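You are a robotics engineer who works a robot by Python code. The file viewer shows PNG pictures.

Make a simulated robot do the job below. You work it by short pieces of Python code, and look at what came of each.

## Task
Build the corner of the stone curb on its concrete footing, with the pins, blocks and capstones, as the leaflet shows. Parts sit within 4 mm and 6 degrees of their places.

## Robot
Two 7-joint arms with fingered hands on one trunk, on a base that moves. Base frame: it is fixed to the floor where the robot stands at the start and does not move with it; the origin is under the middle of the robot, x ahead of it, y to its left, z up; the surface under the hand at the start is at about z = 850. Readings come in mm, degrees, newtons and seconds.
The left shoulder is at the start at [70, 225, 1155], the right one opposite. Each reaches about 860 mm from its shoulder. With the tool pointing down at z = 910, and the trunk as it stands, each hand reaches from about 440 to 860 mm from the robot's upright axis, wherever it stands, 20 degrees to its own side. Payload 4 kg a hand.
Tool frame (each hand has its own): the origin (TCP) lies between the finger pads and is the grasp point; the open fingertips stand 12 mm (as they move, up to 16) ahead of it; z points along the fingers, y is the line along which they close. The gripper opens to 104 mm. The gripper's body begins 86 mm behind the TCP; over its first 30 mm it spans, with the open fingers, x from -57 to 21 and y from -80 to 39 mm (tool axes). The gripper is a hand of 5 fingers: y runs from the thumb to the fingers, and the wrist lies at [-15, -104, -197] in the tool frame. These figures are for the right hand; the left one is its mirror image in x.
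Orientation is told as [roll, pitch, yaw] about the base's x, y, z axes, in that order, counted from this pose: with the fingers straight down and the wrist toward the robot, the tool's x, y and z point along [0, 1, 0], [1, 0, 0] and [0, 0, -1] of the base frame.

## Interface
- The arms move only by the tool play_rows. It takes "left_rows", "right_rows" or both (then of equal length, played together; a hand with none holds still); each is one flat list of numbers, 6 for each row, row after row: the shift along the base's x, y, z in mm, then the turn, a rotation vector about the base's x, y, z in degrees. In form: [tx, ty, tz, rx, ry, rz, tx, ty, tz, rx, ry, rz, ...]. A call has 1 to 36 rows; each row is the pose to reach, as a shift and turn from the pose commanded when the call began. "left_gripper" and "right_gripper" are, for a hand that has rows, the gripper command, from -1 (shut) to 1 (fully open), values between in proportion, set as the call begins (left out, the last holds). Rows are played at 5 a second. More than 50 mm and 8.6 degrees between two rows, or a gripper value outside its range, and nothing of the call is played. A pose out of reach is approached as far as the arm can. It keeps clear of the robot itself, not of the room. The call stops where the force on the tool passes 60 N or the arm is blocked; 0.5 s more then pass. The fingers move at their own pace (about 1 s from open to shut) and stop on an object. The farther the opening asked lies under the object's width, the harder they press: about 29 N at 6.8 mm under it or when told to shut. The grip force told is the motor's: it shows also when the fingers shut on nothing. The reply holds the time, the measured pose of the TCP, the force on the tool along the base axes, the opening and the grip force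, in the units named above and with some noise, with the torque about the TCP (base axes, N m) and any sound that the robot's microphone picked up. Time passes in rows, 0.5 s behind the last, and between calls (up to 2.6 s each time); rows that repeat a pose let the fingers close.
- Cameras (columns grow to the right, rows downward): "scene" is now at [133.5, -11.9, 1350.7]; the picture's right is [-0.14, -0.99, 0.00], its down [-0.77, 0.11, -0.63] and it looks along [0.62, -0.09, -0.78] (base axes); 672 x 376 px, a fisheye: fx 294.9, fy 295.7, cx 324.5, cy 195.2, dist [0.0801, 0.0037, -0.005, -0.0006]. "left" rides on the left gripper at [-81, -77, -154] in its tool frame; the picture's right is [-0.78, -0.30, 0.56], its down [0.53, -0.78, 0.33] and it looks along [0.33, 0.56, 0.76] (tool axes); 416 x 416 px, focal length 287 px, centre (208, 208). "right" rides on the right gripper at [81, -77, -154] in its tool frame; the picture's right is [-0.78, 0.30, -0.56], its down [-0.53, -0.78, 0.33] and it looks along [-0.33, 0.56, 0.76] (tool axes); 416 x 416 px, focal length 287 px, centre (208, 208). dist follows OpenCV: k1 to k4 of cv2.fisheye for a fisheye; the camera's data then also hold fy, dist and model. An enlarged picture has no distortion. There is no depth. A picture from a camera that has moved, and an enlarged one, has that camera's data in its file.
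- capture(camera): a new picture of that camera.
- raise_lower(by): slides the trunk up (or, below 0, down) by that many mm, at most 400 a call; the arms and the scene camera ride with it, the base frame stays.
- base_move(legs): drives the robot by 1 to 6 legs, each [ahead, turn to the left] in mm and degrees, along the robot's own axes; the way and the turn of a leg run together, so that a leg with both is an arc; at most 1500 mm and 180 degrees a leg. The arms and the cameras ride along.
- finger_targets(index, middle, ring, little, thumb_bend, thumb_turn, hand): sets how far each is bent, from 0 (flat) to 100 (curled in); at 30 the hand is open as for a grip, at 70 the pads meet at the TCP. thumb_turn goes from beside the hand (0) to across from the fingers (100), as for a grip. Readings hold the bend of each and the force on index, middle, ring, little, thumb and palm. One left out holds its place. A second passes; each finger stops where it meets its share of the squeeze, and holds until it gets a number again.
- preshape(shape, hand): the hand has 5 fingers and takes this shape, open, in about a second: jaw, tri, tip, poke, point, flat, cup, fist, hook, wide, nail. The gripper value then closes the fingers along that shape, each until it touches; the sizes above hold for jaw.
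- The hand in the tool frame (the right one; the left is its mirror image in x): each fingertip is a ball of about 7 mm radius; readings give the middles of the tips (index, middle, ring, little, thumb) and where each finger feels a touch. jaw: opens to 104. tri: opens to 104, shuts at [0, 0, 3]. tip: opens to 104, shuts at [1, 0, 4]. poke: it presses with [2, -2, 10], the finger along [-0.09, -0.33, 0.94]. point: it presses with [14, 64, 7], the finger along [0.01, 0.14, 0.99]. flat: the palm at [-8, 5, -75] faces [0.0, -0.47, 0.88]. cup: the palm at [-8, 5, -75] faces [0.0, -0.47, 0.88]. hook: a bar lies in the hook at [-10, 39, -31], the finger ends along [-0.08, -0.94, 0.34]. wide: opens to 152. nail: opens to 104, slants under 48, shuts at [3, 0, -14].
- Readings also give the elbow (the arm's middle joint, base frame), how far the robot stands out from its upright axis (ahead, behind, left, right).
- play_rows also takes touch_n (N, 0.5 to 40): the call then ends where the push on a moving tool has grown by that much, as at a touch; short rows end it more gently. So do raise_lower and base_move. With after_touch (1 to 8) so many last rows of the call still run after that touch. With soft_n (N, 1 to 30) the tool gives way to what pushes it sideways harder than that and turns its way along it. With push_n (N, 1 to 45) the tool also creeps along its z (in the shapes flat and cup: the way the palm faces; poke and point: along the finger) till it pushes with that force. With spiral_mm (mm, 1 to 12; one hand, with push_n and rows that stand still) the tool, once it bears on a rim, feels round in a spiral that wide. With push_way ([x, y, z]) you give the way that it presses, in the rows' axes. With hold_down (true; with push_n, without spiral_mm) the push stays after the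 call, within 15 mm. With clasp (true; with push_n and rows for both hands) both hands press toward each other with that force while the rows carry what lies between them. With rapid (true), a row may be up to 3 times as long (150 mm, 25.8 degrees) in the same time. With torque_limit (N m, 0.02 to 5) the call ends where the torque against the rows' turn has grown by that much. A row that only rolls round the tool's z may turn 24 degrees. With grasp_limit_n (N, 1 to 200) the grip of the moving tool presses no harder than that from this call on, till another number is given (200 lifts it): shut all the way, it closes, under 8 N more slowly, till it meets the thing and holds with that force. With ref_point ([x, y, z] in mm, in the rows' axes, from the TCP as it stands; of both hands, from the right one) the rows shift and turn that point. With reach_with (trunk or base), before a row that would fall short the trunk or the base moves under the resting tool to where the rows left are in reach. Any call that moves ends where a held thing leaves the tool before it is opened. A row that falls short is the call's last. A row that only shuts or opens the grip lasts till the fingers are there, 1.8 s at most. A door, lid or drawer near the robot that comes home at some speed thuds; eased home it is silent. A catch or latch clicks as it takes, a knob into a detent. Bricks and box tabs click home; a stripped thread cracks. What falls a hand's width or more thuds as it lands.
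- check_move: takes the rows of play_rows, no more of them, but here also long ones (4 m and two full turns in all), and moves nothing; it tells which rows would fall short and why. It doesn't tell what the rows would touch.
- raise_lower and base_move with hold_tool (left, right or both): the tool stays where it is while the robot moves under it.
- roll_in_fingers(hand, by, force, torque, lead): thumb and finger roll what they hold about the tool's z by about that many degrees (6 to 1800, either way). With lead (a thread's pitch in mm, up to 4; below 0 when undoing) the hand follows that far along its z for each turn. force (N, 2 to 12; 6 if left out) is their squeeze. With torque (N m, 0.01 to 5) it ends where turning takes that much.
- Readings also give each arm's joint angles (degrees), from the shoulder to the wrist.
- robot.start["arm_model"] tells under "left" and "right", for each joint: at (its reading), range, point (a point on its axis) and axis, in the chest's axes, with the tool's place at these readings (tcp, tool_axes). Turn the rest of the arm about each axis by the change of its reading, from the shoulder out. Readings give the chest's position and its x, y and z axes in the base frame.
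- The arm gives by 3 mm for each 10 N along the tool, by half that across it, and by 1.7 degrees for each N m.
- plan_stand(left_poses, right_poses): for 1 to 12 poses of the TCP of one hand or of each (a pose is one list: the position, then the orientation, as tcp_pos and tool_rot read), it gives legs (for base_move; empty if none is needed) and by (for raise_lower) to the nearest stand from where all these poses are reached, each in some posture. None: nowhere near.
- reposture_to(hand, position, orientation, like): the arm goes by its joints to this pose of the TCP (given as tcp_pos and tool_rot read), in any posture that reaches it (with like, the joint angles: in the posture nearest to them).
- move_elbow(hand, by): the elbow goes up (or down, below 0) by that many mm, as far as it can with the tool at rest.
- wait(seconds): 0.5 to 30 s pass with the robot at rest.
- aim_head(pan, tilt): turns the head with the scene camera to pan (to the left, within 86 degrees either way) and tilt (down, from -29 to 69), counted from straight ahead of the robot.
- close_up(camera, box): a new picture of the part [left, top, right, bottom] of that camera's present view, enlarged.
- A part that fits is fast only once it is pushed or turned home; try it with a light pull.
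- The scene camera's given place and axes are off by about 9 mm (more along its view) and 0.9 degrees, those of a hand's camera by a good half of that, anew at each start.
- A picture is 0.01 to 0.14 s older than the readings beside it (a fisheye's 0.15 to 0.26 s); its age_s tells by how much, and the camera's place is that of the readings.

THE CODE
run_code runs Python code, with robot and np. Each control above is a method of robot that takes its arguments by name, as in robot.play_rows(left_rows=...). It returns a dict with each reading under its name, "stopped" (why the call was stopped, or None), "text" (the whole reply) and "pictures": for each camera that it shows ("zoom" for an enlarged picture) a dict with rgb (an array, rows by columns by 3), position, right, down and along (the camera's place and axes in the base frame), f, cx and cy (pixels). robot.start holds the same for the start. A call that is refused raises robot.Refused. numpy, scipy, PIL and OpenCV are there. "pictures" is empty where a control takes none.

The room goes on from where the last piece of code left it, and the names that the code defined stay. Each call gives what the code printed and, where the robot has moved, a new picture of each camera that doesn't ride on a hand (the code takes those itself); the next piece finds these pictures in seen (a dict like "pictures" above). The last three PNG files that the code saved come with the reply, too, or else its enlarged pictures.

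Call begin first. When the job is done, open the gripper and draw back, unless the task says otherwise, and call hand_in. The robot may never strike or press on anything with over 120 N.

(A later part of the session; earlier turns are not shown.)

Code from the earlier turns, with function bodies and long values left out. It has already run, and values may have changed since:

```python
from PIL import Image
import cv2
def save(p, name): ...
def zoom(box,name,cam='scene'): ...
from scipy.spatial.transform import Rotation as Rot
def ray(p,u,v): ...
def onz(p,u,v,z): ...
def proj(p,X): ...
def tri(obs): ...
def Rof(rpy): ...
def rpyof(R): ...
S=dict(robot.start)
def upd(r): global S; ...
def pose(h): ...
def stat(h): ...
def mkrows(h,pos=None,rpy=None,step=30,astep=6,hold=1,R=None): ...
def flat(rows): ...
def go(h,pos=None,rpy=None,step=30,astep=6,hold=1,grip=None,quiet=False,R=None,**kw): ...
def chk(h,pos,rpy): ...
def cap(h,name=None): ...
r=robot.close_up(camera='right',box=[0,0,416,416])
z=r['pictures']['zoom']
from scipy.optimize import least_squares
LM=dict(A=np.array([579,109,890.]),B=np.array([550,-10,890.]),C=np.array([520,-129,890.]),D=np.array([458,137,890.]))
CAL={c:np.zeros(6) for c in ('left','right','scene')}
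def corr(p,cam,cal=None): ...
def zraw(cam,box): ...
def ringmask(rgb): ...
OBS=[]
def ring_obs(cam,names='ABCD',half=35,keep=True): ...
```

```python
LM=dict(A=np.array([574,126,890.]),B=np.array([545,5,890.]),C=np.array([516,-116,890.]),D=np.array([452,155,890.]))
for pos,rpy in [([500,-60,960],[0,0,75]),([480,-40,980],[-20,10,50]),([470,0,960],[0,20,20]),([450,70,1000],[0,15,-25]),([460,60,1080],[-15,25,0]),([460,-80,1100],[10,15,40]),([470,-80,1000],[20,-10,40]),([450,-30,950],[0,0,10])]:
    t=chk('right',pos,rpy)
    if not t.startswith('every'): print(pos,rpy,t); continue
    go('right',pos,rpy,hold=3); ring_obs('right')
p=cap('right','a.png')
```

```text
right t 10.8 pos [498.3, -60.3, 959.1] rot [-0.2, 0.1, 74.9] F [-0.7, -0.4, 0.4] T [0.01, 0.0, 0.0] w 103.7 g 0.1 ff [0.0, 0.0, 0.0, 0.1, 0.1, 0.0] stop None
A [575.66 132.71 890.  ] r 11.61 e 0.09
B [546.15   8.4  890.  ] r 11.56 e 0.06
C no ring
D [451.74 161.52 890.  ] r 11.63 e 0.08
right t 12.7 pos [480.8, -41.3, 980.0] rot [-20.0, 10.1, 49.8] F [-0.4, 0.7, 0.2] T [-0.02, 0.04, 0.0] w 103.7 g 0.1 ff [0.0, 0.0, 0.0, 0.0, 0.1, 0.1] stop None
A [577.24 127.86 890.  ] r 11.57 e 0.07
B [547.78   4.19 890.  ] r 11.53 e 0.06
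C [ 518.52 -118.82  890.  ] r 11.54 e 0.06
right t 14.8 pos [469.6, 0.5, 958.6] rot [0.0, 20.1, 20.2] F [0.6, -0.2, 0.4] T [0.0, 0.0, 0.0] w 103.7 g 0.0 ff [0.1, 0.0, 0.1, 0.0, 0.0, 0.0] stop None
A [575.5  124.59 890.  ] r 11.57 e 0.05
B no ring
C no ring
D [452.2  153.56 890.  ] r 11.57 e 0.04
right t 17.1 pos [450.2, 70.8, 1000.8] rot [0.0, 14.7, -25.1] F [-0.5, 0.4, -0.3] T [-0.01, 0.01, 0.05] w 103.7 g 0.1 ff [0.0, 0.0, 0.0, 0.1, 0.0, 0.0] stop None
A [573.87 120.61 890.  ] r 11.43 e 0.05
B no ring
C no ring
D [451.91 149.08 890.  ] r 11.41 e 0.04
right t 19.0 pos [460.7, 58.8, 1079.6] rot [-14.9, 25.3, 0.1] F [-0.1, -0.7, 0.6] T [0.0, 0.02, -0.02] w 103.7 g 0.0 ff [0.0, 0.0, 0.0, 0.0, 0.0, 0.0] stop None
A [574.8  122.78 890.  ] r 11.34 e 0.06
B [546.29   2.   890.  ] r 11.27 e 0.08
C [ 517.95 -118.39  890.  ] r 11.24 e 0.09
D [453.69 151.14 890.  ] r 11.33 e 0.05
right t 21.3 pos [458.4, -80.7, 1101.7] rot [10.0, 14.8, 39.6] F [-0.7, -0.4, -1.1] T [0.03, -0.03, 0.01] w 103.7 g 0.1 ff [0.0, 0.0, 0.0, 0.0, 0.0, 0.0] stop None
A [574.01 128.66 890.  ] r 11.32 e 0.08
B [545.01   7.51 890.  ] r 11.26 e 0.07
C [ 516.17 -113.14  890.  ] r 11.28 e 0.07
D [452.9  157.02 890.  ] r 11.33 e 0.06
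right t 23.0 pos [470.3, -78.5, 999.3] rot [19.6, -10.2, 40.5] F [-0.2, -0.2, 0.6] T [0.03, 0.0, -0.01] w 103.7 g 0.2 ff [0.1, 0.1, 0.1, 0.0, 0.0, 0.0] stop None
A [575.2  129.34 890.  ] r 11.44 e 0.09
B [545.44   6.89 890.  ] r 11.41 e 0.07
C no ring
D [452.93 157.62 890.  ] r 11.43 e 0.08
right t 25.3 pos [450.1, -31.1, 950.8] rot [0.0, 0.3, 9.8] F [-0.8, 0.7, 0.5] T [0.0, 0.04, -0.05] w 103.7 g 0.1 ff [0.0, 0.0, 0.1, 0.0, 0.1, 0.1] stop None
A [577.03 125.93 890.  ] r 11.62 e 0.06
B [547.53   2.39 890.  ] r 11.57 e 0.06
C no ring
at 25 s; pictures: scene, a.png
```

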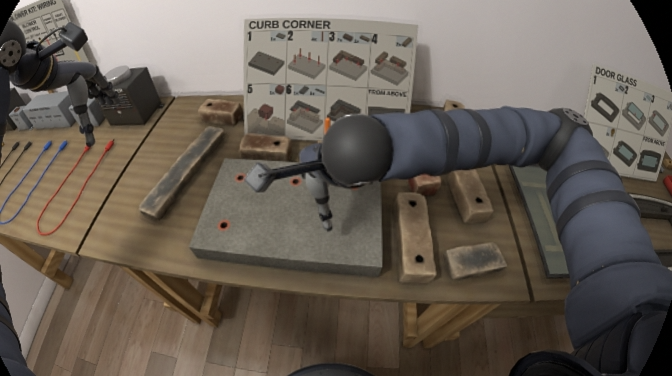

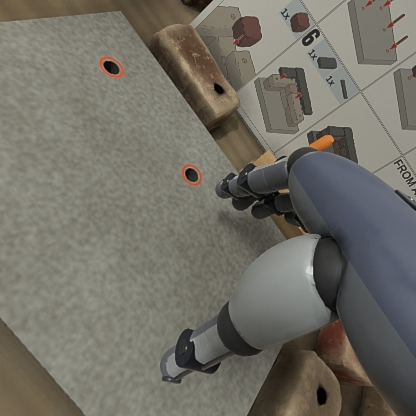

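```python
go('right',[450,-60,1060],[0,0,10]); go('right',[470,-330,1080],[0,0,0])
for pos,rpy in [([450,100,1060],[0,0,-20]),([430,20,1030],[0,0,-30]),([480,130,1030],[0,0,-60]),([520,110,1030],[0,0,-90]),([500,110,960],[0,0,-75]),([480,90,980],[20,10,-50]),([470,50,960],[0,20,-20]),([450,-30,1010],[0,15,25]),([460,-20,1080],[15,25,0]),([460,120,1100],[-10,15,-40]),([470,120,1000],[-20,-10,-40]),([450,60,950],[0,0,-10])]:
    t=chk('left',pos,rpy)
    if not t.startswith('every'): print(pos,rpy,t); continue
    go('left',pos,rpy,hold=3,quiet=True); ring_obs('left')
go('left',[450,80,1060],[0,0,-10]); go('left',[500,330,1080],[0,0,0])
def bundle(cams=('left','right'),verbose=True):
    names=list('ABCD')
    obs=[o for o in OBS if o['cam'] in cams]
    def unpack(x):
        cal={c:x[6*i:6*i+6] for i,c in enumerate(cams)}
        k=6*len(cams); lm={n:np.r_[x[k+2*i:k+2*i+2],x[-1]] for i,n in enumerate(names)}
        return cal,lm
    def res(x):
        cal,lm=unpack(x); out=[]
        for o in obs:
            q=corr(o['p'],o['cam'],cal[o['cam']]); oo,d=ray(q,*o['uv'])
            e=lm[o['n']]-oo; e=e-d*(e@d); out+= [e@q['right'],e@q['down']]
        for c in cams: out+=list(cal[c][:3]/6*0.5)+list(cal[c][3:]/0.6*0.5)
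        return np.array(out)
    x0=np.r_[np.concatenate([CAL[c] for c in cams]),np.concatenate([LM[n][:2] for n in names]),LM['A'][2]]
    s=least_squares(res,x0); cal,lm=unpack(s.x)
    rr=s.fun[:2*len(obs)]
    cov=np.linalg.inv(s.jac.T@s.jac)*np.mean(rr**2)
    print('rms',np.sqrt(np.mean(rr**2)),'max',abs(rr).max(),'sd',np.sqrt(np.diag(cov)))
    print(cal,lm)
    return cal,lm,rr
bundle(('right',));bundle(('left',));cal,lm,rr=bundle()
```

```text
right t 26.8 pos [450.1, -59.0, 1058.8] rot [0.3, -0.5, 9.8] F [-0.4, -0.3, -0.9] T [0.01, 0.01, -0.04] w 103.7 g 0.0 ff [0.0, 0.1, 0.1, 0.1, 0.0, 0.0] stop None
right t 29.4 pos [470.6, -331.5, 1081.3] rot [0.1, 0.2, 0.3] F [0.1, 0.7, -0.4] T [0.01, 0.01, 0.01] w 103.7 g 0.1 ff [0.1, 0.0, 0.1, 0.0, 0.0, 0.0] stop None
A [572.42 128.04 890.  ] r 11.01 e 0.08
B [543.03  10.4  890.  ] r 10.97 e 0.07
C [ 513.83 -106.44  890.  ] r 10.95 e 0.06
D [454.79 156.92 890.  ] r 11.11 e 0.06
A no ring
B [544.07   9.71 890.  ] r 11.01 e 0.07
C [ 514.73 -107.85  890.  ] r 11.01 e 0.07
D no ring
A [579.24 123.17 890.  ] r 11.17 e 0.07
B [549.64   4.84 890.  ] r 11.07 e 0.07
C [ 520.27 -112.75  890.  ] r 11.03 e 0.09
D [460.21 152.18 890.  ] r 11.15 e 0.05
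A [577.13 119.2  890.  ] r 11.14 e 0.05
B [547.9    1.19 890.  ] r 11.05 e 0.07
C [ 518.84 -116.3   890.  ] r 11.01 e 0.09
D [458.65 148.29 890.  ] r 11.10 e 0.04
A no ring
B no ring
C [ 518.39 -114.91  890.  ] r 11.01 e 0.09
D [458.35 149.83 890.  ] r 11.16 e 0.04
A [579.67 124.89 890.  ] r 11.24 e 0.07
B [549.32   5.5  890.  ] r 11.17 e 0.07
C [ 519.27 -112.64  890.  ] r 11.11 e 0.07
D [459.86 153.99 890.  ] r 11.29 e 0.05
A no ring
B [541.79   8.68 890.  ] r 11.15 e 0.05
C [ 512.37 -109.78  890.  ] r 11.11 e 0.05
D no ring
A no ring
B [536.78   9.38 890.  ] r 11.07 e 0.06
C [ 507.74 -108.6   890.  ] r 11.07 e 0.05
D no ring
A no ring
B [540.6   11.79 890.  ] r 11.09 e 0.07
C [ 511.45 -106.68  890.  ] r 11.09 e 0.05
D [451.25 160.35 890.  ] r 11.10 e 0.08
A [573.7 124.8 890. ] r 11.00 e 0.07
B [544.27   7.78 890.  ] r 10.93 e 0.08
C [ 515.05 -108.7   890.  ] r 10.90 e 0.07
D [456.43 153.84 890.  ] r 11.00 e 0.06
A no ring
B [543.15   8.07 890.  ] r 10.89 e 0.09
C [ 513.99 -107.5   890.  ] r 10.81 e 0.11
D no ring
A no ring
B [542.23   9.64 890.  ] r 11.06 e 0.06
C [ 512.94 -107.94  890.  ] r 11.00 e 0.06
D no ring
left t 54.5 pos [449.9, 78.9, 1062.0] rot [0.1, -0.1, -10.2] F [0.3, 0.2, -0.5] T [0.01, 0.0, -0.01] w 103.5 g 0.1 ff [0.0, 0.1, 0.1, 0.0, 0.1, 0.0] stop None
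left t 56.8 pos [500.2, 330.3, 1079.7] rot [-0.3, 0.1, 0.0] F [0.8, -0.1, -1.1] T [0.01, 0.01, 0.0] w 103.5 g 0.0 ff [0.0, 0.1, 0.1, 0.1, 0.1, 0.0] stop None
rms 0.45604246789270697 max 0.9849621643896689 sd [0.63 0.6  0.85 0.1  0.09 0.13 0.34 0.41 0.25 0.24 0.41 0.41 0.42 0.46 0.41]
{'right': array([-2.79, -3.03,  6.68, -0.85,  0.15,  0.42])} {'A': array([569.71, 120.06, 894.35]), 'B': array([540.81,   3.52, 894.35]), 'C': array([ 511.98, -113.33,  894.35]), 'D': array([453.14, 149.14, 894.35])}
rms 0.5978068779636293 max 1.8540404439362328 sd [0.84 0.78 1.1  0.13 0.11 0.17 0.53 0.47 0.3  0.32 0.5  0.59 0.55 0.56 0.58]
{'left': array([ 3.12, -2.84, -2.75,  0.29,  0.4 , -0.21])} {'A': array([568.85, 118.85, 892.89]), 'B': array([539.52,   2.03, 892.89]), 'C': array([ 510.71, -115.04,  892.89]), 'D': array([451.64, 147.73, 892.89])}
rms 0.6042651851135817 max 1.9014404967882574 sd [0.73 0.74 0.83 0.12 0.11 0.13 0.73 0.73 0.83 0.12 0.11 0.13 0.34 0.35 0.22 0.22 0.36 0.4  0.38 0.41 0.38]
{'left': array([ 1.39, -2.65, -2.83,  0.29,  0.48, -0.24]), 'right': array([-3.2 , -2.4 ,  6.93, -0.87,  0.16,  0.42])} {'A': array([569.24, 119.45, 894.04]), 'B': array([540.14,   2.9 , 894.04]), 'C': array([ 511.37, -114.01,  894.04]), 'D': array([452.61, 148.36, 894.04])}
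at 57 s; pictures: scene, 193_zoom.png, 194_zoom.png, 195_zoom.png
```

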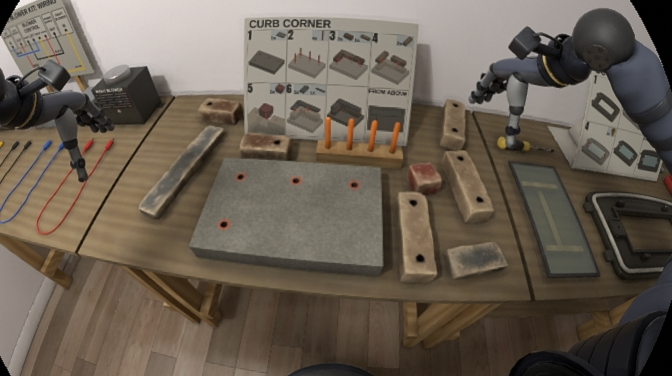

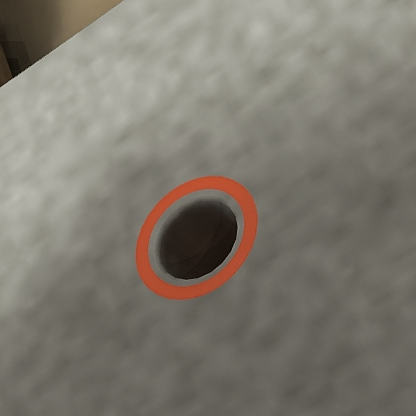

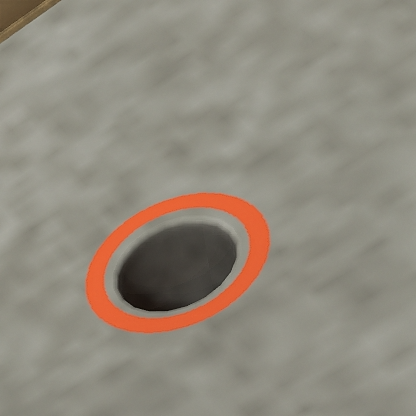

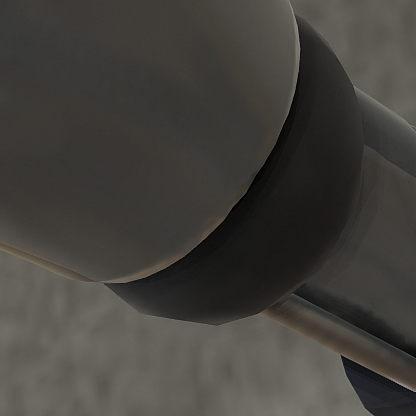

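```python
CAL.update(cal); LM.update(lm)
ring_obs('scene',half=30)
upd(robot.aim_head(pan=15,tilt=60)); upd(robot.wait(seconds=1)); ring_obs('scene',half=30)
upd(robot.aim_head(pan=-30,tilt=55)); upd(robot.wait(seconds=1)); ring_obs('scene',half=30)
upd(robot.aim_head(pan=-8,tilt=51)); upd(robot.wait(seconds=1)); ring_obs('scene',half=30)
cal,lm,rr=bundle(('left','right','scene')); CAL.update(cal); LM.update(lm)
from PIL import ImageDraw
def ortho(qs,z,x0,x1,y0,y1,s=1.0,grid=50,name=None,marks=()):
    # up = +x, left = +y
    if isinstance(qs,dict): qs=[qs]
    W=int((y1-y0)*s);H=int((x1-x0)*s)
    ys=y1-(np.arange(W)+.5)/s; xs=x1-(np.arange(H)+.5)/s
    X,Y=np.meshgrid(xs,ys,indexing='ij'); P=np.stack([X,Y,np.full_like(X,z)],-1).reshape(-1,3)
    out=np.zeros((H,W,3),np.uint8)
    for q in qs:
        uv=proj(q,P).reshape(H,W,2).astype(np.float32)-0.5
        im=cv2.remap(q['rgb'],uv[...,0],uv[...,1],cv2.INTER_CUBIC)
        h,w=q['rgb'].shape[:2]; m=(uv[...,0]>1)&(uv[...,0]<w-2)&(uv[...,1]>1)&(uv[...,1]<h-2)
        out[m]=im[m]
    I=Image.fromarray(out); d=ImageDraw.Draw(I)
    if grid:
        for x in range(int(np.ceil(x0/grid))*grid,int(x1)+1,grid):
            d.line([(0,(x1-x)*s),(W,(x1-x)*s)],fill=(0,255,255),width=1); d.text((2,(x1-x)*s),str(x),fill=(255,255,0))
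        for y in range(int(np.ceil(y0/grid))*grid,int(y1)+1,grid):
            d.line([((y1-y)*s,0),((y1-y)*s,H)],fill=(0,255,255),width=1); d.text(((y1-y)*s+2,2),str(y),fill=(255,255,0))
    for m in marks:
        u,v=(y1-m[1])*s,(x1-m[0])*s; d.ellipse([u-2,v-2,u+2,v+2],fill=(255,0,255))
    if name: I.save(name)
    return out
def zq(cam,box,name=None):
    z=zraw(cam,box)
    if name: save(z,name)
    return corr(z,cam)
q1=zq('scene',[125,75,345,295]);q2=zq('scene',[305,75,525,295])
ortho([q1,q2],894,250,900,-500,420,1.2,name='a.png');
```

```text
A [574.71 106.97 894.04] r 11.16 e 0.09
B [546.07 -11.24 894.04] r 11.12 e 0.08
C [ 517.39 -129.48  894.04] r 11.15 e 0.08
D [455.65 135.3  894.04] r 11.12 e 0.08
A [581.98 108.62 894.04] r 11.19 e 0.09
B [552.77 -10.   894.04] r 11.15 e 0.08
C [ 523.69 -128.4   894.04] r 11.18 e 0.08
D [462.36 137.07 894.04] r 11.16 e 0.08
A [568.13 108.77 894.04] r 11.13 e 0.08
B [540.23  -9.04 894.04] r 11.10 e 0.07
C [ 512.08 -127.18  894.04] r 11.15 e 0.08
D [449.44 136.95 894.04] r 11.09 e 0.07
A [574.65 107.57 894.04] r 11.15 e 0.09
B [546.04 -10.62 894.04] r 11.12 e 0.08
C [ 517.44 -128.89  894.04] r 11.16 e 0.08
D [455.56 135.86 894.04] r 11.11 e 0.07
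rms 0.5570357335989535 max 1.8908128873211822 sd [0.65 0.66 0.57 0.1  0.1  0.09 0.66 0.66 0.58 0.11 0.1  0.09 2.17 2.25 0.71 0.22 0.2  0.06 0.27 0.26 0.2  0.19 0.26 0.26 0.27 0.27 0.33]
{'left': array([ 1.34, -2.94, -2.42,  0.24,  0.48, -0.33]), 'right': array([-3.  , -2.25,  7.32, -0.83,  0.14,  0.33]), 'scene': array([-12.86,  -1.1 ,   3.53,  -0.62,  -0.07,   0.16])} {'A': array([569.02, 119.35, 894.19]), 'B': array([540.21,   2.9 , 894.19]), 'C': array([ 511.68, -113.83,  894.19]), 'D': array([452.53, 147.99, 894.19])}
at 64 s; pictures: scene, a.png
```

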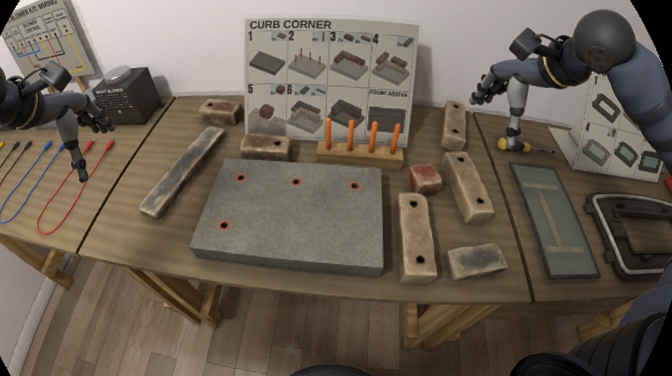

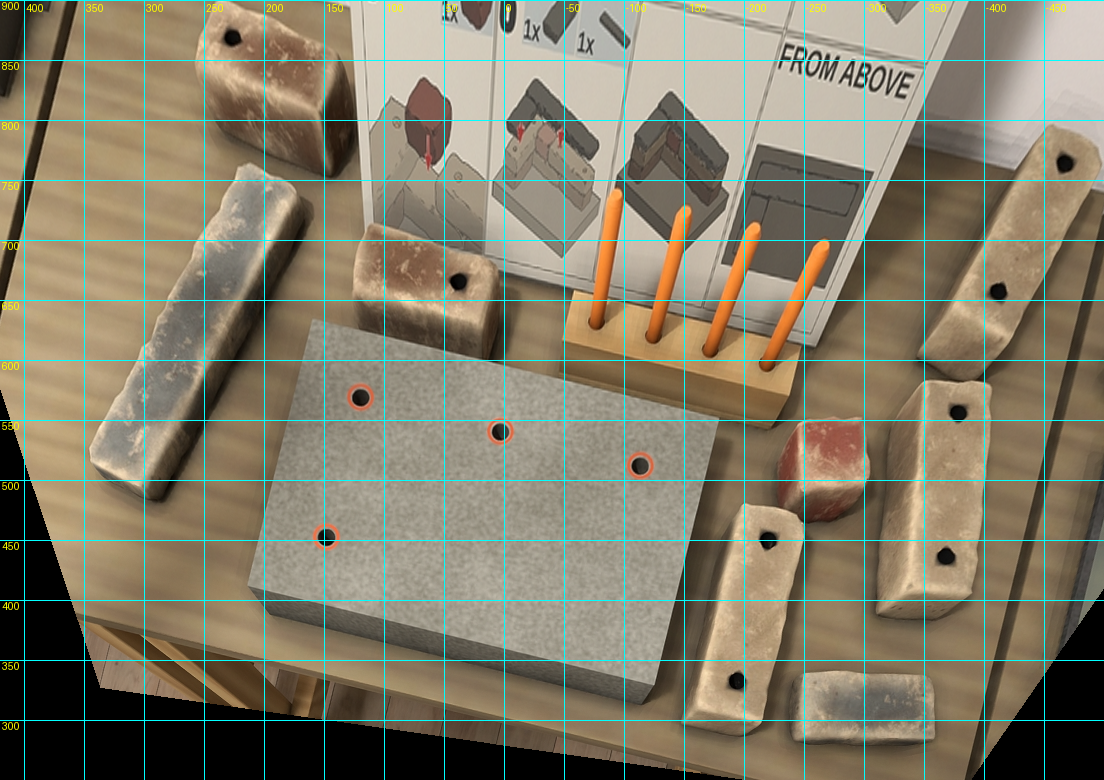

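```python
def look(cam,X,half=60,name=None):
    p=cap(cam); q=corr(p,cam); H,W=p['rgb'].shape[:2]
    u,v=proj(q,X)[0]
    uu=np.clip(u,half,W-half); vv=np.clip(v,half,H-half)
    return zq(cam,[uu-half,vv-half,uu+half,vv+half],name)
go('right',[490,-270,1080],[0,0,20],hold=3)
v1=look('right',[608,-146,940],95,'a.png')
go('right',[500,-200,1060],[0,0,-25],hold=3)
v2=look('right',[608,-146,940],100,'b.png')
v3=look('scene',[608,-146,940],50,'c.png')
```

```text
right t 65.4 pos [490.4, -269.1, 1079.2] rot [-0.2, 0.1, 19.8] F [0.2, -0.5, -0.6] T [0.01, -0.02, -0.02] w 103.7 g 0.1 ff [0.0, 0.1, 0.0, 0.0, 0.0, 0.0] stop None
right t 67.8 pos [499.4, -200.0, 1060.5] rot [0.0, 0.0, -24.9] F [0.2, -0.1, 1.0] T [0.0, 0.01, 0.0] w 103.7 g 0.0 ff [0.0, 0.1, 0.0, 0.1, 0.0, 0.0] stop None
at 68 s; pictures: scene, a.png, b.png, c.png
```

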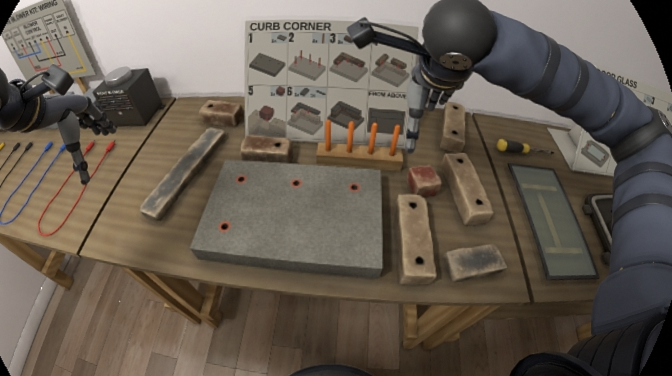

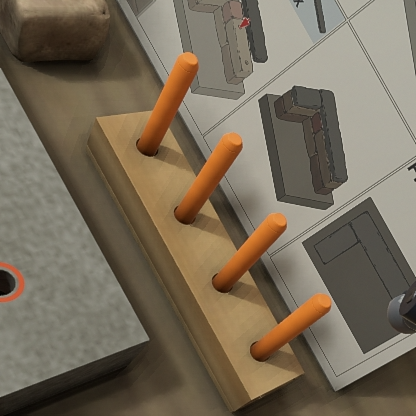

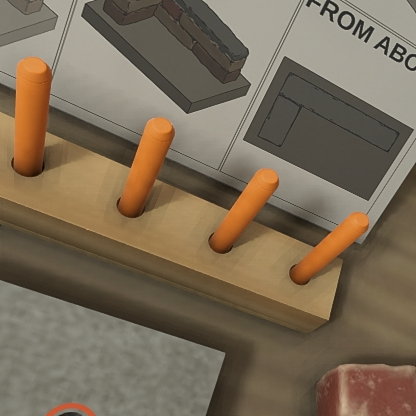

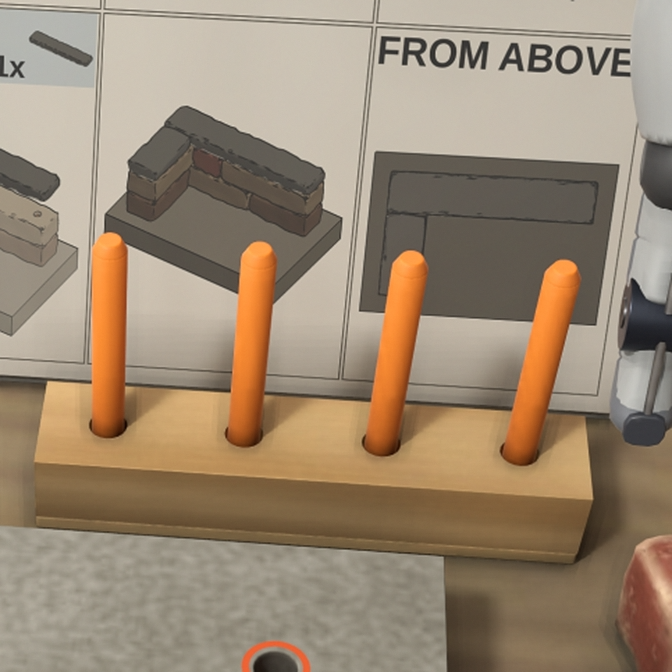

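```python
PT=[]
for a,b,c in zip([(189,59),(234,139),(279,219),(324,299)],[(34,64),(160,124),(269,175),(361,218)],[(109,238),(260,247),(411,256),(563,266)]):
    X,e=tri([(v1,*a),(v2,*b),(v3,*c)]);PT.append(X);print('top',X,np.round(e,1))
for a,b,c in zip([(147,146),(185,214),(222,282),(260,350)],[(28,166),(131,206),(220,242),(300,274)],[(108,426),(244,435),(381,445),(519,454)]):
    X,e=tri([(v1,*a),(v2,*b),(v3,*c)]);print('base',X,np.round(e,1))
print('rack corner',tri([(v1,303,373),(v2,342,259),(v3,585,417)]))
print('rack corner',tri([(v2,330,319),(v3,593,498)]),tri([(v2,310,333),(v3,574,562)]))
# leaflet pts
Lp=[tri([(v1,371,197),(v2,287,57),(v3,375,151)]),tri([(v2,405,102),(v3,619,164)]),tri([(v2,358,210),(v3,596,326)]),tri([(v1,302,243),(v2,243,166),(v3,359,311)]),tri([(v1,335,392),(v2,360,245)])]
for l in Lp: print(l)
print('footing corner',tri([(v1,149,342),(v2,224,351),(v3,444,557)]))
```

```text
top [645.65 -78.98 964.24] [0.7 0.5 0.9]
top [ 633.05 -127.49  964.96] [0.5 0.1 0.6]
top [ 620.33 -175.84  966.06] [0.3 0.4 0.6]
top [ 608.05 -223.67  966.68] [0.  0.6 0.6]
base [645.04 -79.33 881.47] [1.  1.2 0.8]
base [ 633.53 -128.    881.37] [0.8 1.  0.7]
base [ 621.13 -176.27  881.66] [0.8 0.8 0.7]
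base [ 608.58 -224.63  882.79] [1.  1.1 1.1]
rack corner (array([ 623.51, -254.  ,  882.44]), [0.1665685941341246, 0.5535419748837177, 0.4879856575283844])
rack corner (array([ 580.98, -243.75,  884.18]), [1.103458346968869, 1.1034583469688268]) (array([ 581.22, -244.29,  850.93]), [1.524667878052919, 1.524667878052994])
(array([ 722.45, -193.46,  935.11]), [0.32610364259756336, 1.7527130751395819, 1.8316406485748364])
(array([ 766.49, -311.17,  885.75]), [1.5016706614035302, 1.5016706614034152])
(array([ 653.4 , -261.37,  898.54]), [2.296230079854795, 2.296230079855037])
(array([ 673.56, -183.62,  898.05]), [7.06778017598661, 7.501318275294566, 5.462048779529295])
(array([ 650.87, -282.83,  855.52]), [0.5820577209350746, 0.5820577209351446])
footing corner (array([ 553.47, -180.27,  891.21]), [0.5790825247073611, 0.1520509944199782, 0.44809616973790917])
at 68 s; pictures: none, as the robot has not moved
```

```python
r=upd(robot.preshape(shape='tri',hand='right')); print(r['right_fingertips'],r['right_gripper_width'])
def grip(h,g,n=4,**kw):
    r=upd(robot.play_rows(**{h+'_rows':[0.]*6*n,h+'_gripper':g},**kw)); return r
for g in (0,-0.4,-0.77,-1):
    r=grip('right',g); print(g,r['right_gripper_width'],r['right_fingertips'],r['right_bend'],r['right_grasp_force'])
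p=cap('right','a.png')
r=grip('right',-0.3); print(r['right_gripper_width'],r['right_fingertips'])
p=cap('right','b.png')
```

```text
[[9.6, 57.8, 3.5], [-9.3, 58.8, 3.9], [-24.6, -7.0, -52.2], [-37.5, -9.5, -56.7], [-0.3, -58.9, 2.3]] 102.0
0 51.3 [[9.1, 33.2, 3.8], [-7.8, 32.5, 3.2], [-25.5, -7.0, -55.5], [-35.6, -8.0, -61.6], [0.8, -34.4, 2.9]] [50.0, 50.0, 95.0, 96.0, 50.0, 100.0] 0.0
-0.4 29.8 [[9.2, 22.6, 3.9], [-9.3, 22.7, 3.9], [-25.5, -7.0, -55.5], [-37.3, -9.0, -61.3], [0.5, -22.7, 3.5]] [58.0, 58.0, 95.0, 96.0, 59.0, 100.0] 0.0
-0.77 11.0 [[8.8, 13.2, 4.1], [-9.0, 13.8, 3.3], [-25.5, -7.0, -55.5], [-36.1, -8.1, -61.8], [-0.1, -13.3, 3.3]] [65.0, 65.0, 95.0, 96.0, 66.0, 100.0] 0.1
-1 0.2 [[9.6, 3.2, 3.5], [-9.0, 1.6, 1.9], [-25.5, -6.5, -61.0], [-36.1, -7.2, -67.6], [0.3, 1.9, 1.9]] [70.0, 72.0, 99.0, 100.0, 70.0, 100.0] 28.6
36.6 [[8.7, 25.4, 3.7], [-7.9, 25.5, 3.8], [-25.1, -6.9, -54.5], [-36.3, -8.9, -61.7], [-0.8, -25.5, 3.7]]
at 78 s; pictures: scene, a.png, b.png
```

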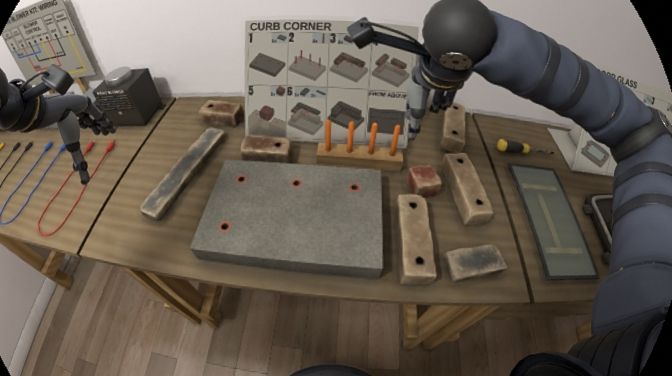

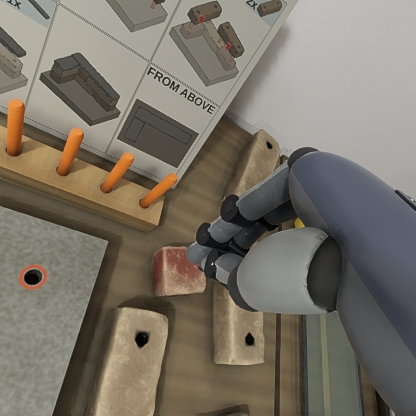

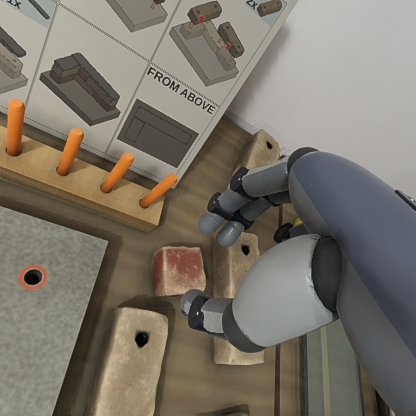

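```python
PINS=[np.array([645.4,-79.1]),np.array([633.2,-127.7]),np.array([620.7,-176.0]),np.array([608.3,-224.1])]
go('right',[*PINS[3],1010],[0,0,-5],hold=2)
go('right',[*PINS[3],975],[0,0,-5],hold=2,step=15)
go('right',[*PINS[3],948],[0,0,-5],hold=1,step=8,touch_n=4)
v1=look('right',[*PINS[3],945],70,'a.png')
v3=look('scene',[*PINS[3],945],50,'b.png')
```

```text
right t 79.7 pos [609.1, -223.6, 1010.1] rot [-0.1, 0.1, -5.0] F [-0.1, 0.1, 0.7] T [0.02, -0.01, -0.01] w 36.6 g 0.0 ff [0.0, 0.1, 0.1, 0.1, 0.1, 0.1] stop None
right t 80.8 pos [607.7, -223.8, 974.4] rot [-0.1, 0.1, -5.0] F [-1.0, -0.2, 0.0] T [0.02, -0.01, 0.01] w 36.6 g 0.1 ff [0.1, 0.0, 0.0, 0.0, 0.0, 0.0] stop None
right t 82.3 pos [609.2, -223.4, 947.5] rot [0.3, -0.1, -4.9] F [0.5, 0.4, -0.4] T [-0.01, 0.04, -0.01] w 36.6 g 0.1 ff [0.0, 0.0, 0.0, 0.0, 0.1, 0.1] stop None
at 82 s; pictures: scene, a.png, b.png
```

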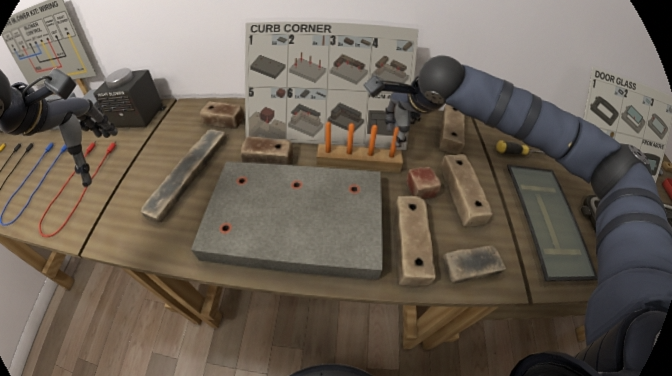

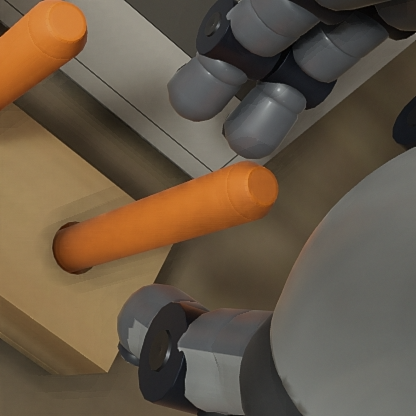

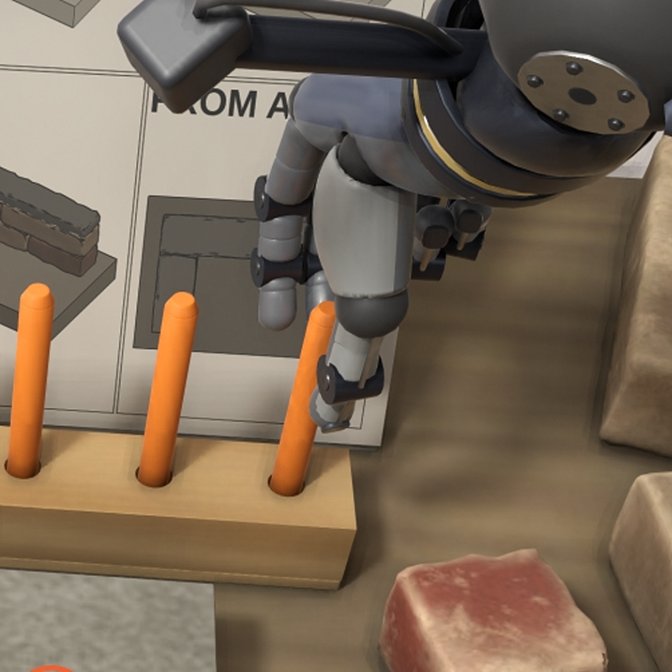

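```python
go('right',[*PINS[3],947],[0,0,-5],hold=1)
r=grip('right',-1,n=6,grasp_limit_n=14); stat('right'); print(r['right_fingertips'])
print(r['text'])
v1=look('right',[*PINS[3],945],70,'a.png')
```

```text
right t 83.0 pos [606.6, -224.9, 948.9] rot [-0.3, 0.0, -5.0] F [0.5, -0.6, 0.3] T [0.01, 0.0, -0.01] w 36.6 g 0.2 ff [0.0, 0.1, 0.1, 0.1, 0.0, 0.0] stop None
right t 85.7 pos [606.8, -224.9, 948.6] rot [-0.3, 0.0, -5.0] F [0.9, -0.4, -0.2] T [0.01, -0.01, 0.03] w 1.4 g 11.4 ff [6.1, 6.1, 0.0, 0.0, 10.8, 0.1] stop None
[[9.6, 8.3, 3.7], [-9.2, 3.8, 4.2], [-24.7, -6.8, -62.3], [-35.9, -7.5, -68.3], [1.9, -10.0, 3.7]]
time: 85.7
left_tcp_pos: [501.6, 330.7, 1078.1]
left_tool_rot: [-0.2, 0.1, 0.0]
left_wrist_force: [0.0, 0.5, 0.3]
left_mean force: [0.06, 0.07, 0.06]
left_wrist_torque: [-0.02, -0.01, 0.0]
left_gripper_width: 103.5
left_grasp_force: 0.1
left_shape: jaw
left_bend: [30.0, 30.0, 30.0, 30.0, 30.0, 97.0]
left_finger forces: [0.0, 0.0, 0.1, 0.1, 0.0, 0.0]
left_fingertips: [[-5.4, 58.4, 2.8], [10.9, 59.1, 3.8], [28.3, 60.1, 0.4], [42.2, 57.1, -19.3], [0.0, -59.2, 1.8]]
left_joint angles: [88.6, 74.5, -67.1, 117.7, 74.9, -81.8, 42.4]
left_elbow: [176.2, 537.9, 1171.9]
right_tcp_pos: [606.8, -224.9, 948.6]
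right_tool_rot: [-0.3, 0.0, -5.0]
right_wrist_force: [0.9, -0.4, -0.2]
right_mean force: [-0.03, -0.11, -0.05]
right_wrist_torque: [0.01, -0.01, 0.03]
right_gripper_width: 1.4
right_grasp_force: 11.4
right_shape: tri
right_bend: [69.0, 71.0, 100.0, 100.0, 68.0, 100.0]
right_finger forces: [6.1, 6.1, 0.0, 0.0, 10.8, 0.1]
right_fingertips: [[9.6, 8.3, 3.7], [-9.2, 3.8, 4.2], [-24.7, -6.8, -62.3], [-35.9, -7.5, -68.3], [1.9, -10.0, 3.7]]
right_touch: [[5.0, 5.5, 3.9], [-5.5, 1.3, 5.0], -, -, [-0.4, -5.0, 3.3]]
right_joint angles: [79.3, 49.3, -79.5, 102.4, 51.9, -74.4, 60.6]
right_elbow: [298.4, -460.3, 1125.2]
right joints allow a turn about the tool's z of: [150.0, -150.0]
trunk travel left (down, up): [-661.0, 279.0]
robot x, y, heading: [-0.8, -3.8, -0.0]
stands out: [652.0, 270.0, 610.0, 534.0]
chest position: [0.8, 1.2, 1165.9]
chest axes: [[1.0, 0.0, -0.0002], [0.0, 1.0, 0.0], [0.0002, 0.0, 1.0]]
head pan, tilt: [-8.0, 50.9]
at 86 s; pictures: scene, a.png
```

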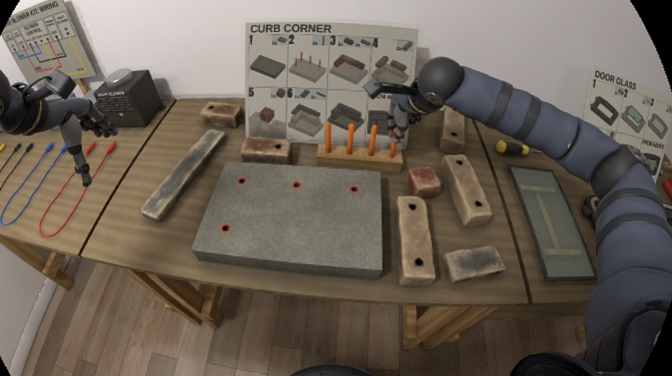

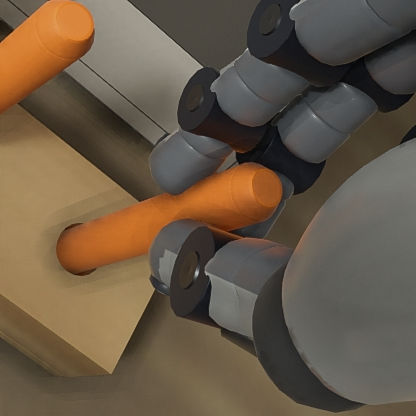

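```python
def rel(h,d=(0,0,0),rv=(0,0,0),step=10,astep=5,hold=1,quiet=False,grip=None,**kw):
    d=np.array(d,float);rv=np.array(rv,float)
    n=int(max(1,np.ceil(np.linalg.norm(d)/step),np.ceil(np.linalg.norm(rv)/astep)))
    rows=[np.r_[d*(i+1)/n,rv*(i+1)/n] for i in range(n)]; rows+=[rows[-1]]*hold
    a={h+'_rows':flat(rows)}
    if grip is not None: a[h+'_gripper']=grip
    r=upd(robot.play_rows(**a,**kw))
    if not quiet or r['stopped']: stat(h)
    return r
rel('right',(0,0,40),step=6)
rel('right',(0,0,40),step=15)
go('right',[511.7,-113.8,1015],[0,0,-5],hold=3,step=20)
print(S['right_mean force'],S['right_fingertips'])
P,R=pose('right')
v1=look('right',P+[0,0,-55],70,'a.png')
v3=look('scene',P+[0,0,-55],40,'b.png')
```

```text
right t 87.6 pos [607.7, -225.1, 986.5] rot [-0.3, 0.0, -5.0] F [-0.4, -0.2, 0.2] T [-0.02, -0.01, -0.04] w 0.0 g 14.2 ff [7.6, 7.6, 0.0, 0.0, 12.6, 0.0] stop None
right t 88.4 pos [607.3, -225.0, 1028.1] rot [-0.3, -0.1, -5.0] F [-0.4, 0.4, 0.0] T [-0.04, -0.01, -0.02] w 0.1 g 14.1 ff [8.0, 7.9, 0.0, 0.1, 12.6, 0.0] stop None
right t 90.7 pos [511.7, -114.5, 1015.4] rot [0.3, -0.1, -5.0] F [-0.5, 0.0, -1.1] T [-0.02, -0.03, 0.05] w 0.5 g 13.5 ff [10.1, 8.2, 0.0, 0.0, 12.8, 0.0] stop None
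[0.09, 0.13, -0.06] [[8.4, 7.9, 3.8], [-9.2, 3.8, 4.2], [-25.3, -4.0, -65.6], [-36.5, -6.6, -71.7], [-0.2, -10.0, 3.5]]
at 91 s; pictures: scene, a.png, b.png
```

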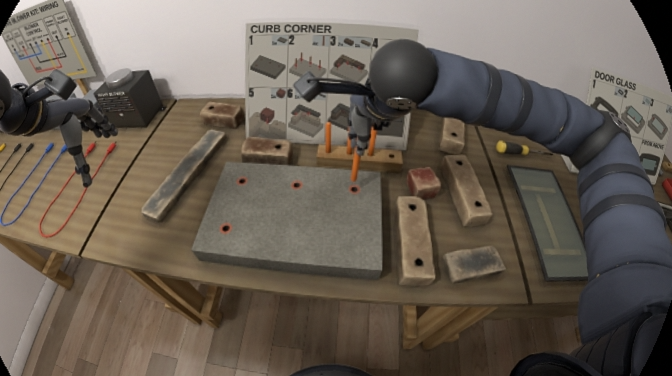

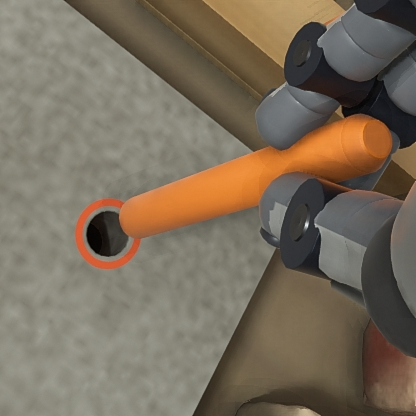

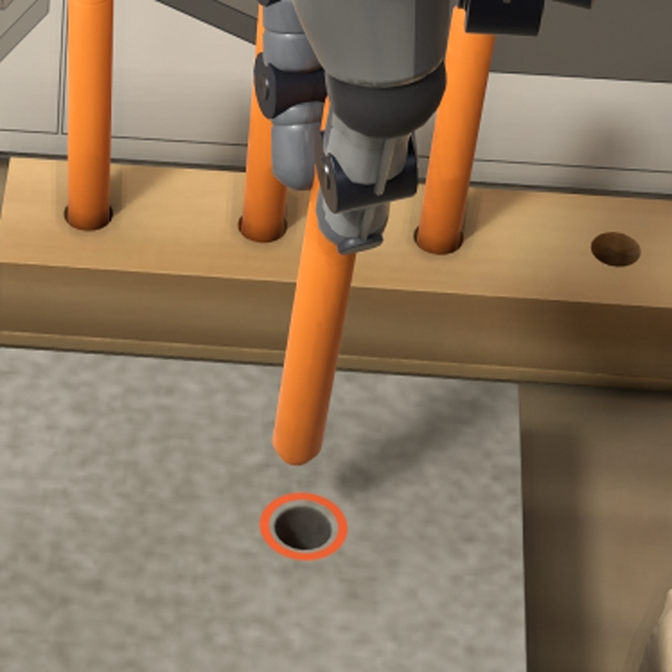

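```python
X,e=tri([(v1,135,217),(v3,298,438)]); print(X,e, R.T@(X-P))
print(tri([(v1,108,234),(v3,303.5,526)]))
print(onz(v1,108,234,894.2),onz(v3,303.5,526,894.2))
print('top',onz(v1,377,139,P[2]+17), P)
for z in (922,926,930): print(z,onz(v1,135,217,z),onz(v3,298,438,z))
```

```text
[ 511.67 -108.92  927.53] [1.0568396995453904, 1.056839699545335] [ 5.09 -0.67 87.9 ]
(array([ 512.81, -113.73,  892.56]), [0.5491381718309243, 0.5491381718308657])
[ 512.3  -112.63  894.2 ] [ 511.71 -113.89  894.2 ]
top [ 514.61 -113.55 1032.4 ] [ 511.7 -114.5 1015.4]
922 [ 512.92 -109.73  922.  ] [ 516.92 -111.4   922.  ]
926 [ 511.84 -108.35  926.  ] [ 513.47 -110.39  926.  ]
930 [ 510.75 -106.96  930.  ] [ 510.02 -109.37  930.  ]
at 91 s; pictures: none, as the robot has not moved
```

```python
rel('right',(-1,0,-22),rv=(-2.5,-0.7,0),step=8,hold=3)
P,R=pose('right')
v1=look('right',P+[0,0,-85],35,'a.png')
v3=look('scene',P+[0,0,-85],25,'b.png')
```

```text
right t 92.0 pos [512.6, -114.4, 991.8] rot [-1.9, -0.9, -5.0] F [0.2, -0.3, -0.3] T [0.01, -0.01, -0.02] w 0.4 g 13.4 ff [10.3, 8.1, 0.1, 0.0, 12.7, 0.0] stop None
at 92 s; pictures: scene, a.png, b.png
```

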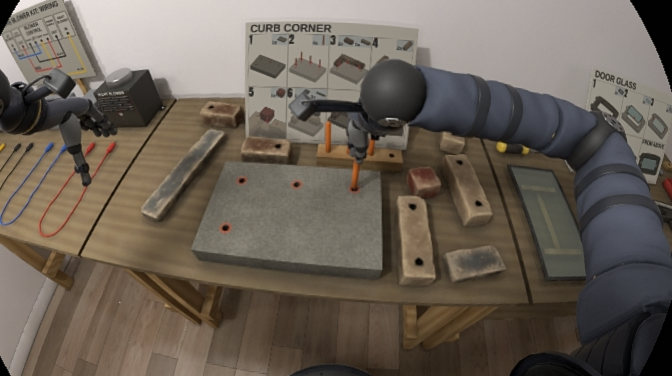

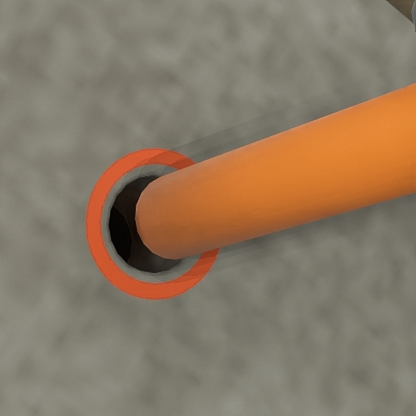

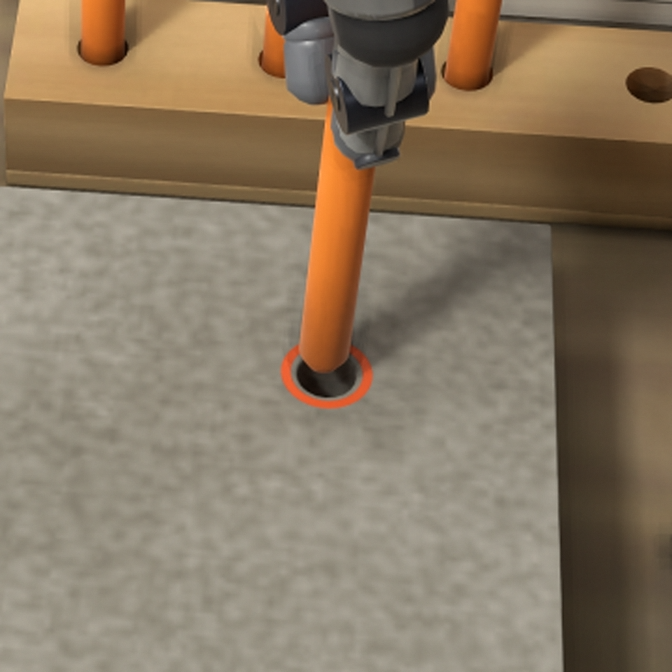

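```python
r=rel('right',(-0.5,-0.5,-48),step=3,hold=0,touch_n=5)
P,R=pose('right')
v1=look('right',P+[0,0,-35],60,'a.png')
v3=look('scene',P+[0,0,-35],35,'b.png')
```

```text
right t 93.6 pos [511.1, -113.9, 986.1] rot [-1.9, -0.9, -5.1] F [0.4, -0.3, 1.3] T [0.0, 0.01, -0.01] w 0.7 g 14.1 ff [12.2, 10.3, 0.0, 0.0, 13.3, 0.0] stop stopped in row 5 (right hand): the force on the tool changed by as much as was asked; the commanded pose now lies on the row's line, as far along as the tool got
at 94 s; pictures: scene, a.png, b.png
```

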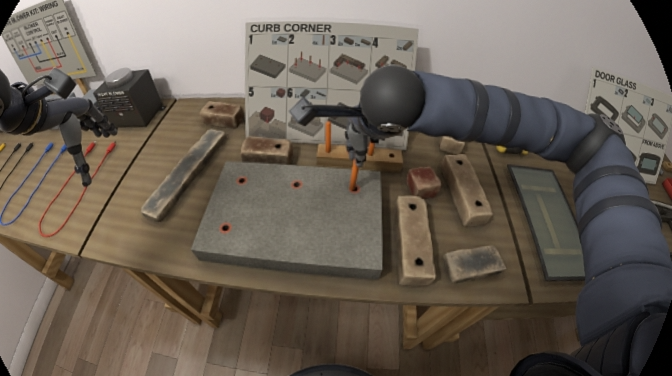

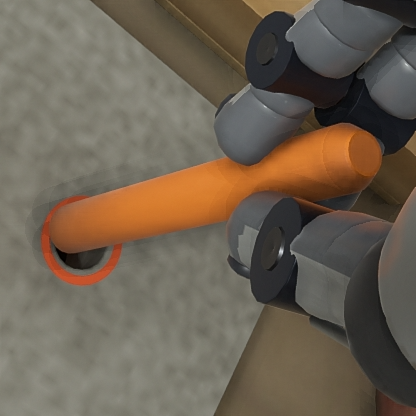

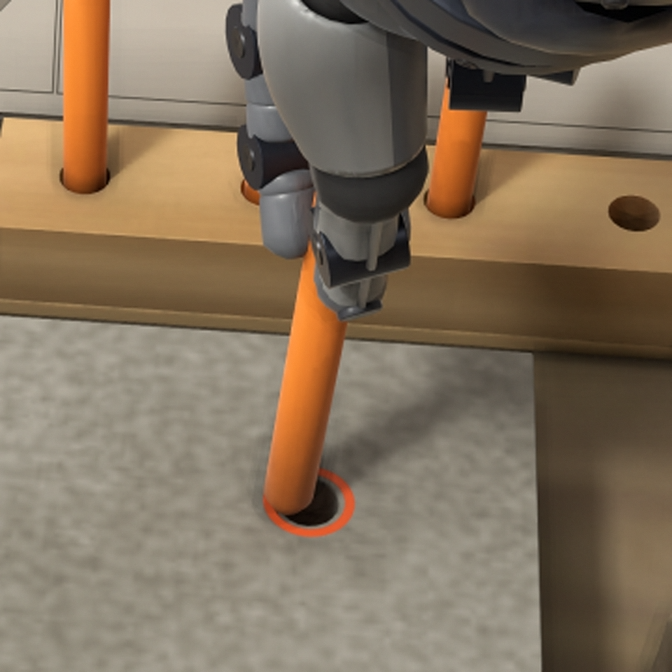

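```python
print(S['right_fingertips'],S['right_touch'])
r=rel('right',(0,0,8),step=4,hold=3)
print(S['right_fingertips'],S['right_touch'])
P,R=pose('right')
v1=look('right',P+[0,0,-35],60,'a.png')
v3=look('scene',P+[0,0,-35],35,'b.png')
```

```text
[[10.0, 6.6, 3.2], [-7.1, 4.6, 4.4], [-25.3, -4.0, -65.6], [-36.5, -6.6, -71.7], [-0.2, -10.0, 3.5]] [[6.6, 4.4, 2.7], [-3.9, 3.8, 3.2], None, None, [1.5, -4.7, 2.7]]
right t 94.7 pos [509.8, -112.9, 993.2] rot [-1.9, -0.9, -5.0] F [0.2, 0.6, 0.1] T [0.01, -0.02, 0.03] w 0.8 g 13.6 ff [14.0, 11.2, 0.1, 0.0, 13.2, 0.1] stop None
[[10.0, 6.6, 3.2], [-7.1, 4.6, 4.4], [-25.3, -4.0, -65.6], [-36.5, -6.6, -71.7], [-0.2, -10.0, 3.5]] [[7.9, 3.8, 2.7], [-4.2, 2.8, 4.0], None, None, [1.2, -5.0, 2.6]]
at 95 s; pictures: scene, a.png, b.png
```

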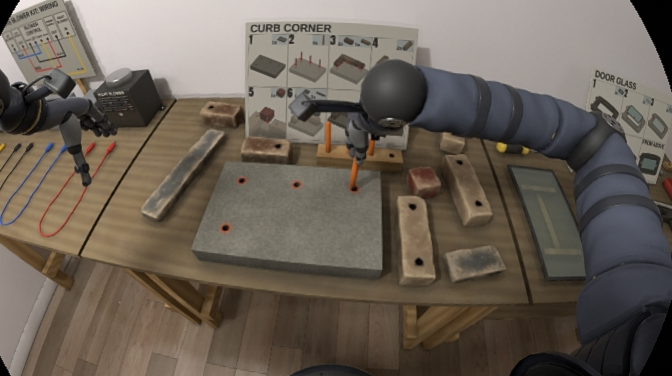

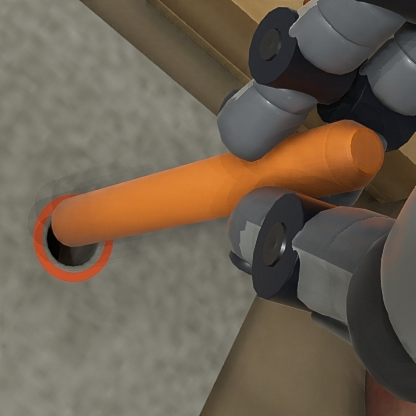

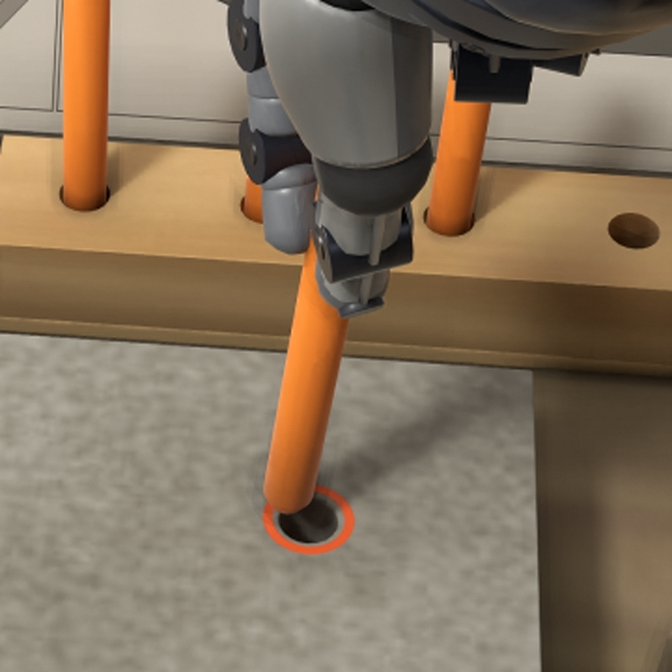

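```python
X,e=tri([(v1,76,220),(v3,288,492)]); print(X,e, R.T@(X-P))
print(onz(v1,73,243,894.2),onz(v3,309,520,894.2))
print('top',onz(v1,369,151,P[2]+17), P)
for z in (902,905,908): print(z,onz(v1,76,220,z),onz(v3,288,492,z))
```

```text
[ 513.67 -107.82  902.69] [0.4963414921129638, 0.49634149211293266] [ 8.39  1.99 90.33]
[ 510.33 -111.79  894.2 ] [ 511.53 -113.59  894.2 ]
top [ 511.3  -112.29 1010.2 ] [ 509.8 -112.9  993.2]
902 [ 513.7  -107.57  902.  ] [ 514.52 -108.48  902.  ]
905 [ 512.79 -106.43  905.  ] [ 512.05 -107.76  905.  ]
908 [ 511.89 -105.29  908.  ] [ 509.58 -107.04  908.  ]
at 95 s; pictures: none, as the robot has not moved
```

```python
rel('right',(0.5,-0.5,-2),rv=(-3.2,1.4,0),step=8,hold=2,grasp_limit_n=8)
print(S['right_fingertips'],S['right_touch'])
P,R=pose('right')
v1=look('right',P+[0,0,-85],35,'a.png')
v3=look('scene',P+[0,0,-85],25,'b.png')
```

```text
right t 95.8 pos [510.6, -114.6, 992.0] rot [-5.7, 0.2, -5.0] F [0.2, 0.6, -0.1] T [-0.01, 0.02, -0.01] w 0.0 g 5.7 ff [6.4, 6.0, 0.0, 0.1, 5.8, 0.1] stop None
[[8.5, 7.9, 3.7], [-9.2, 3.4, 4.2], [-25.3, -4.0, -65.6], [-36.5, -6.6, -71.7], [2.1, -10.4, 3.4]] [[5.5, 4.2, 4.2], [-3.9, 2.3, 4.2], None, None, [1.0, -4.7, 3.1]]
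at 96 s; pictures: scene, a.png, b.png
```

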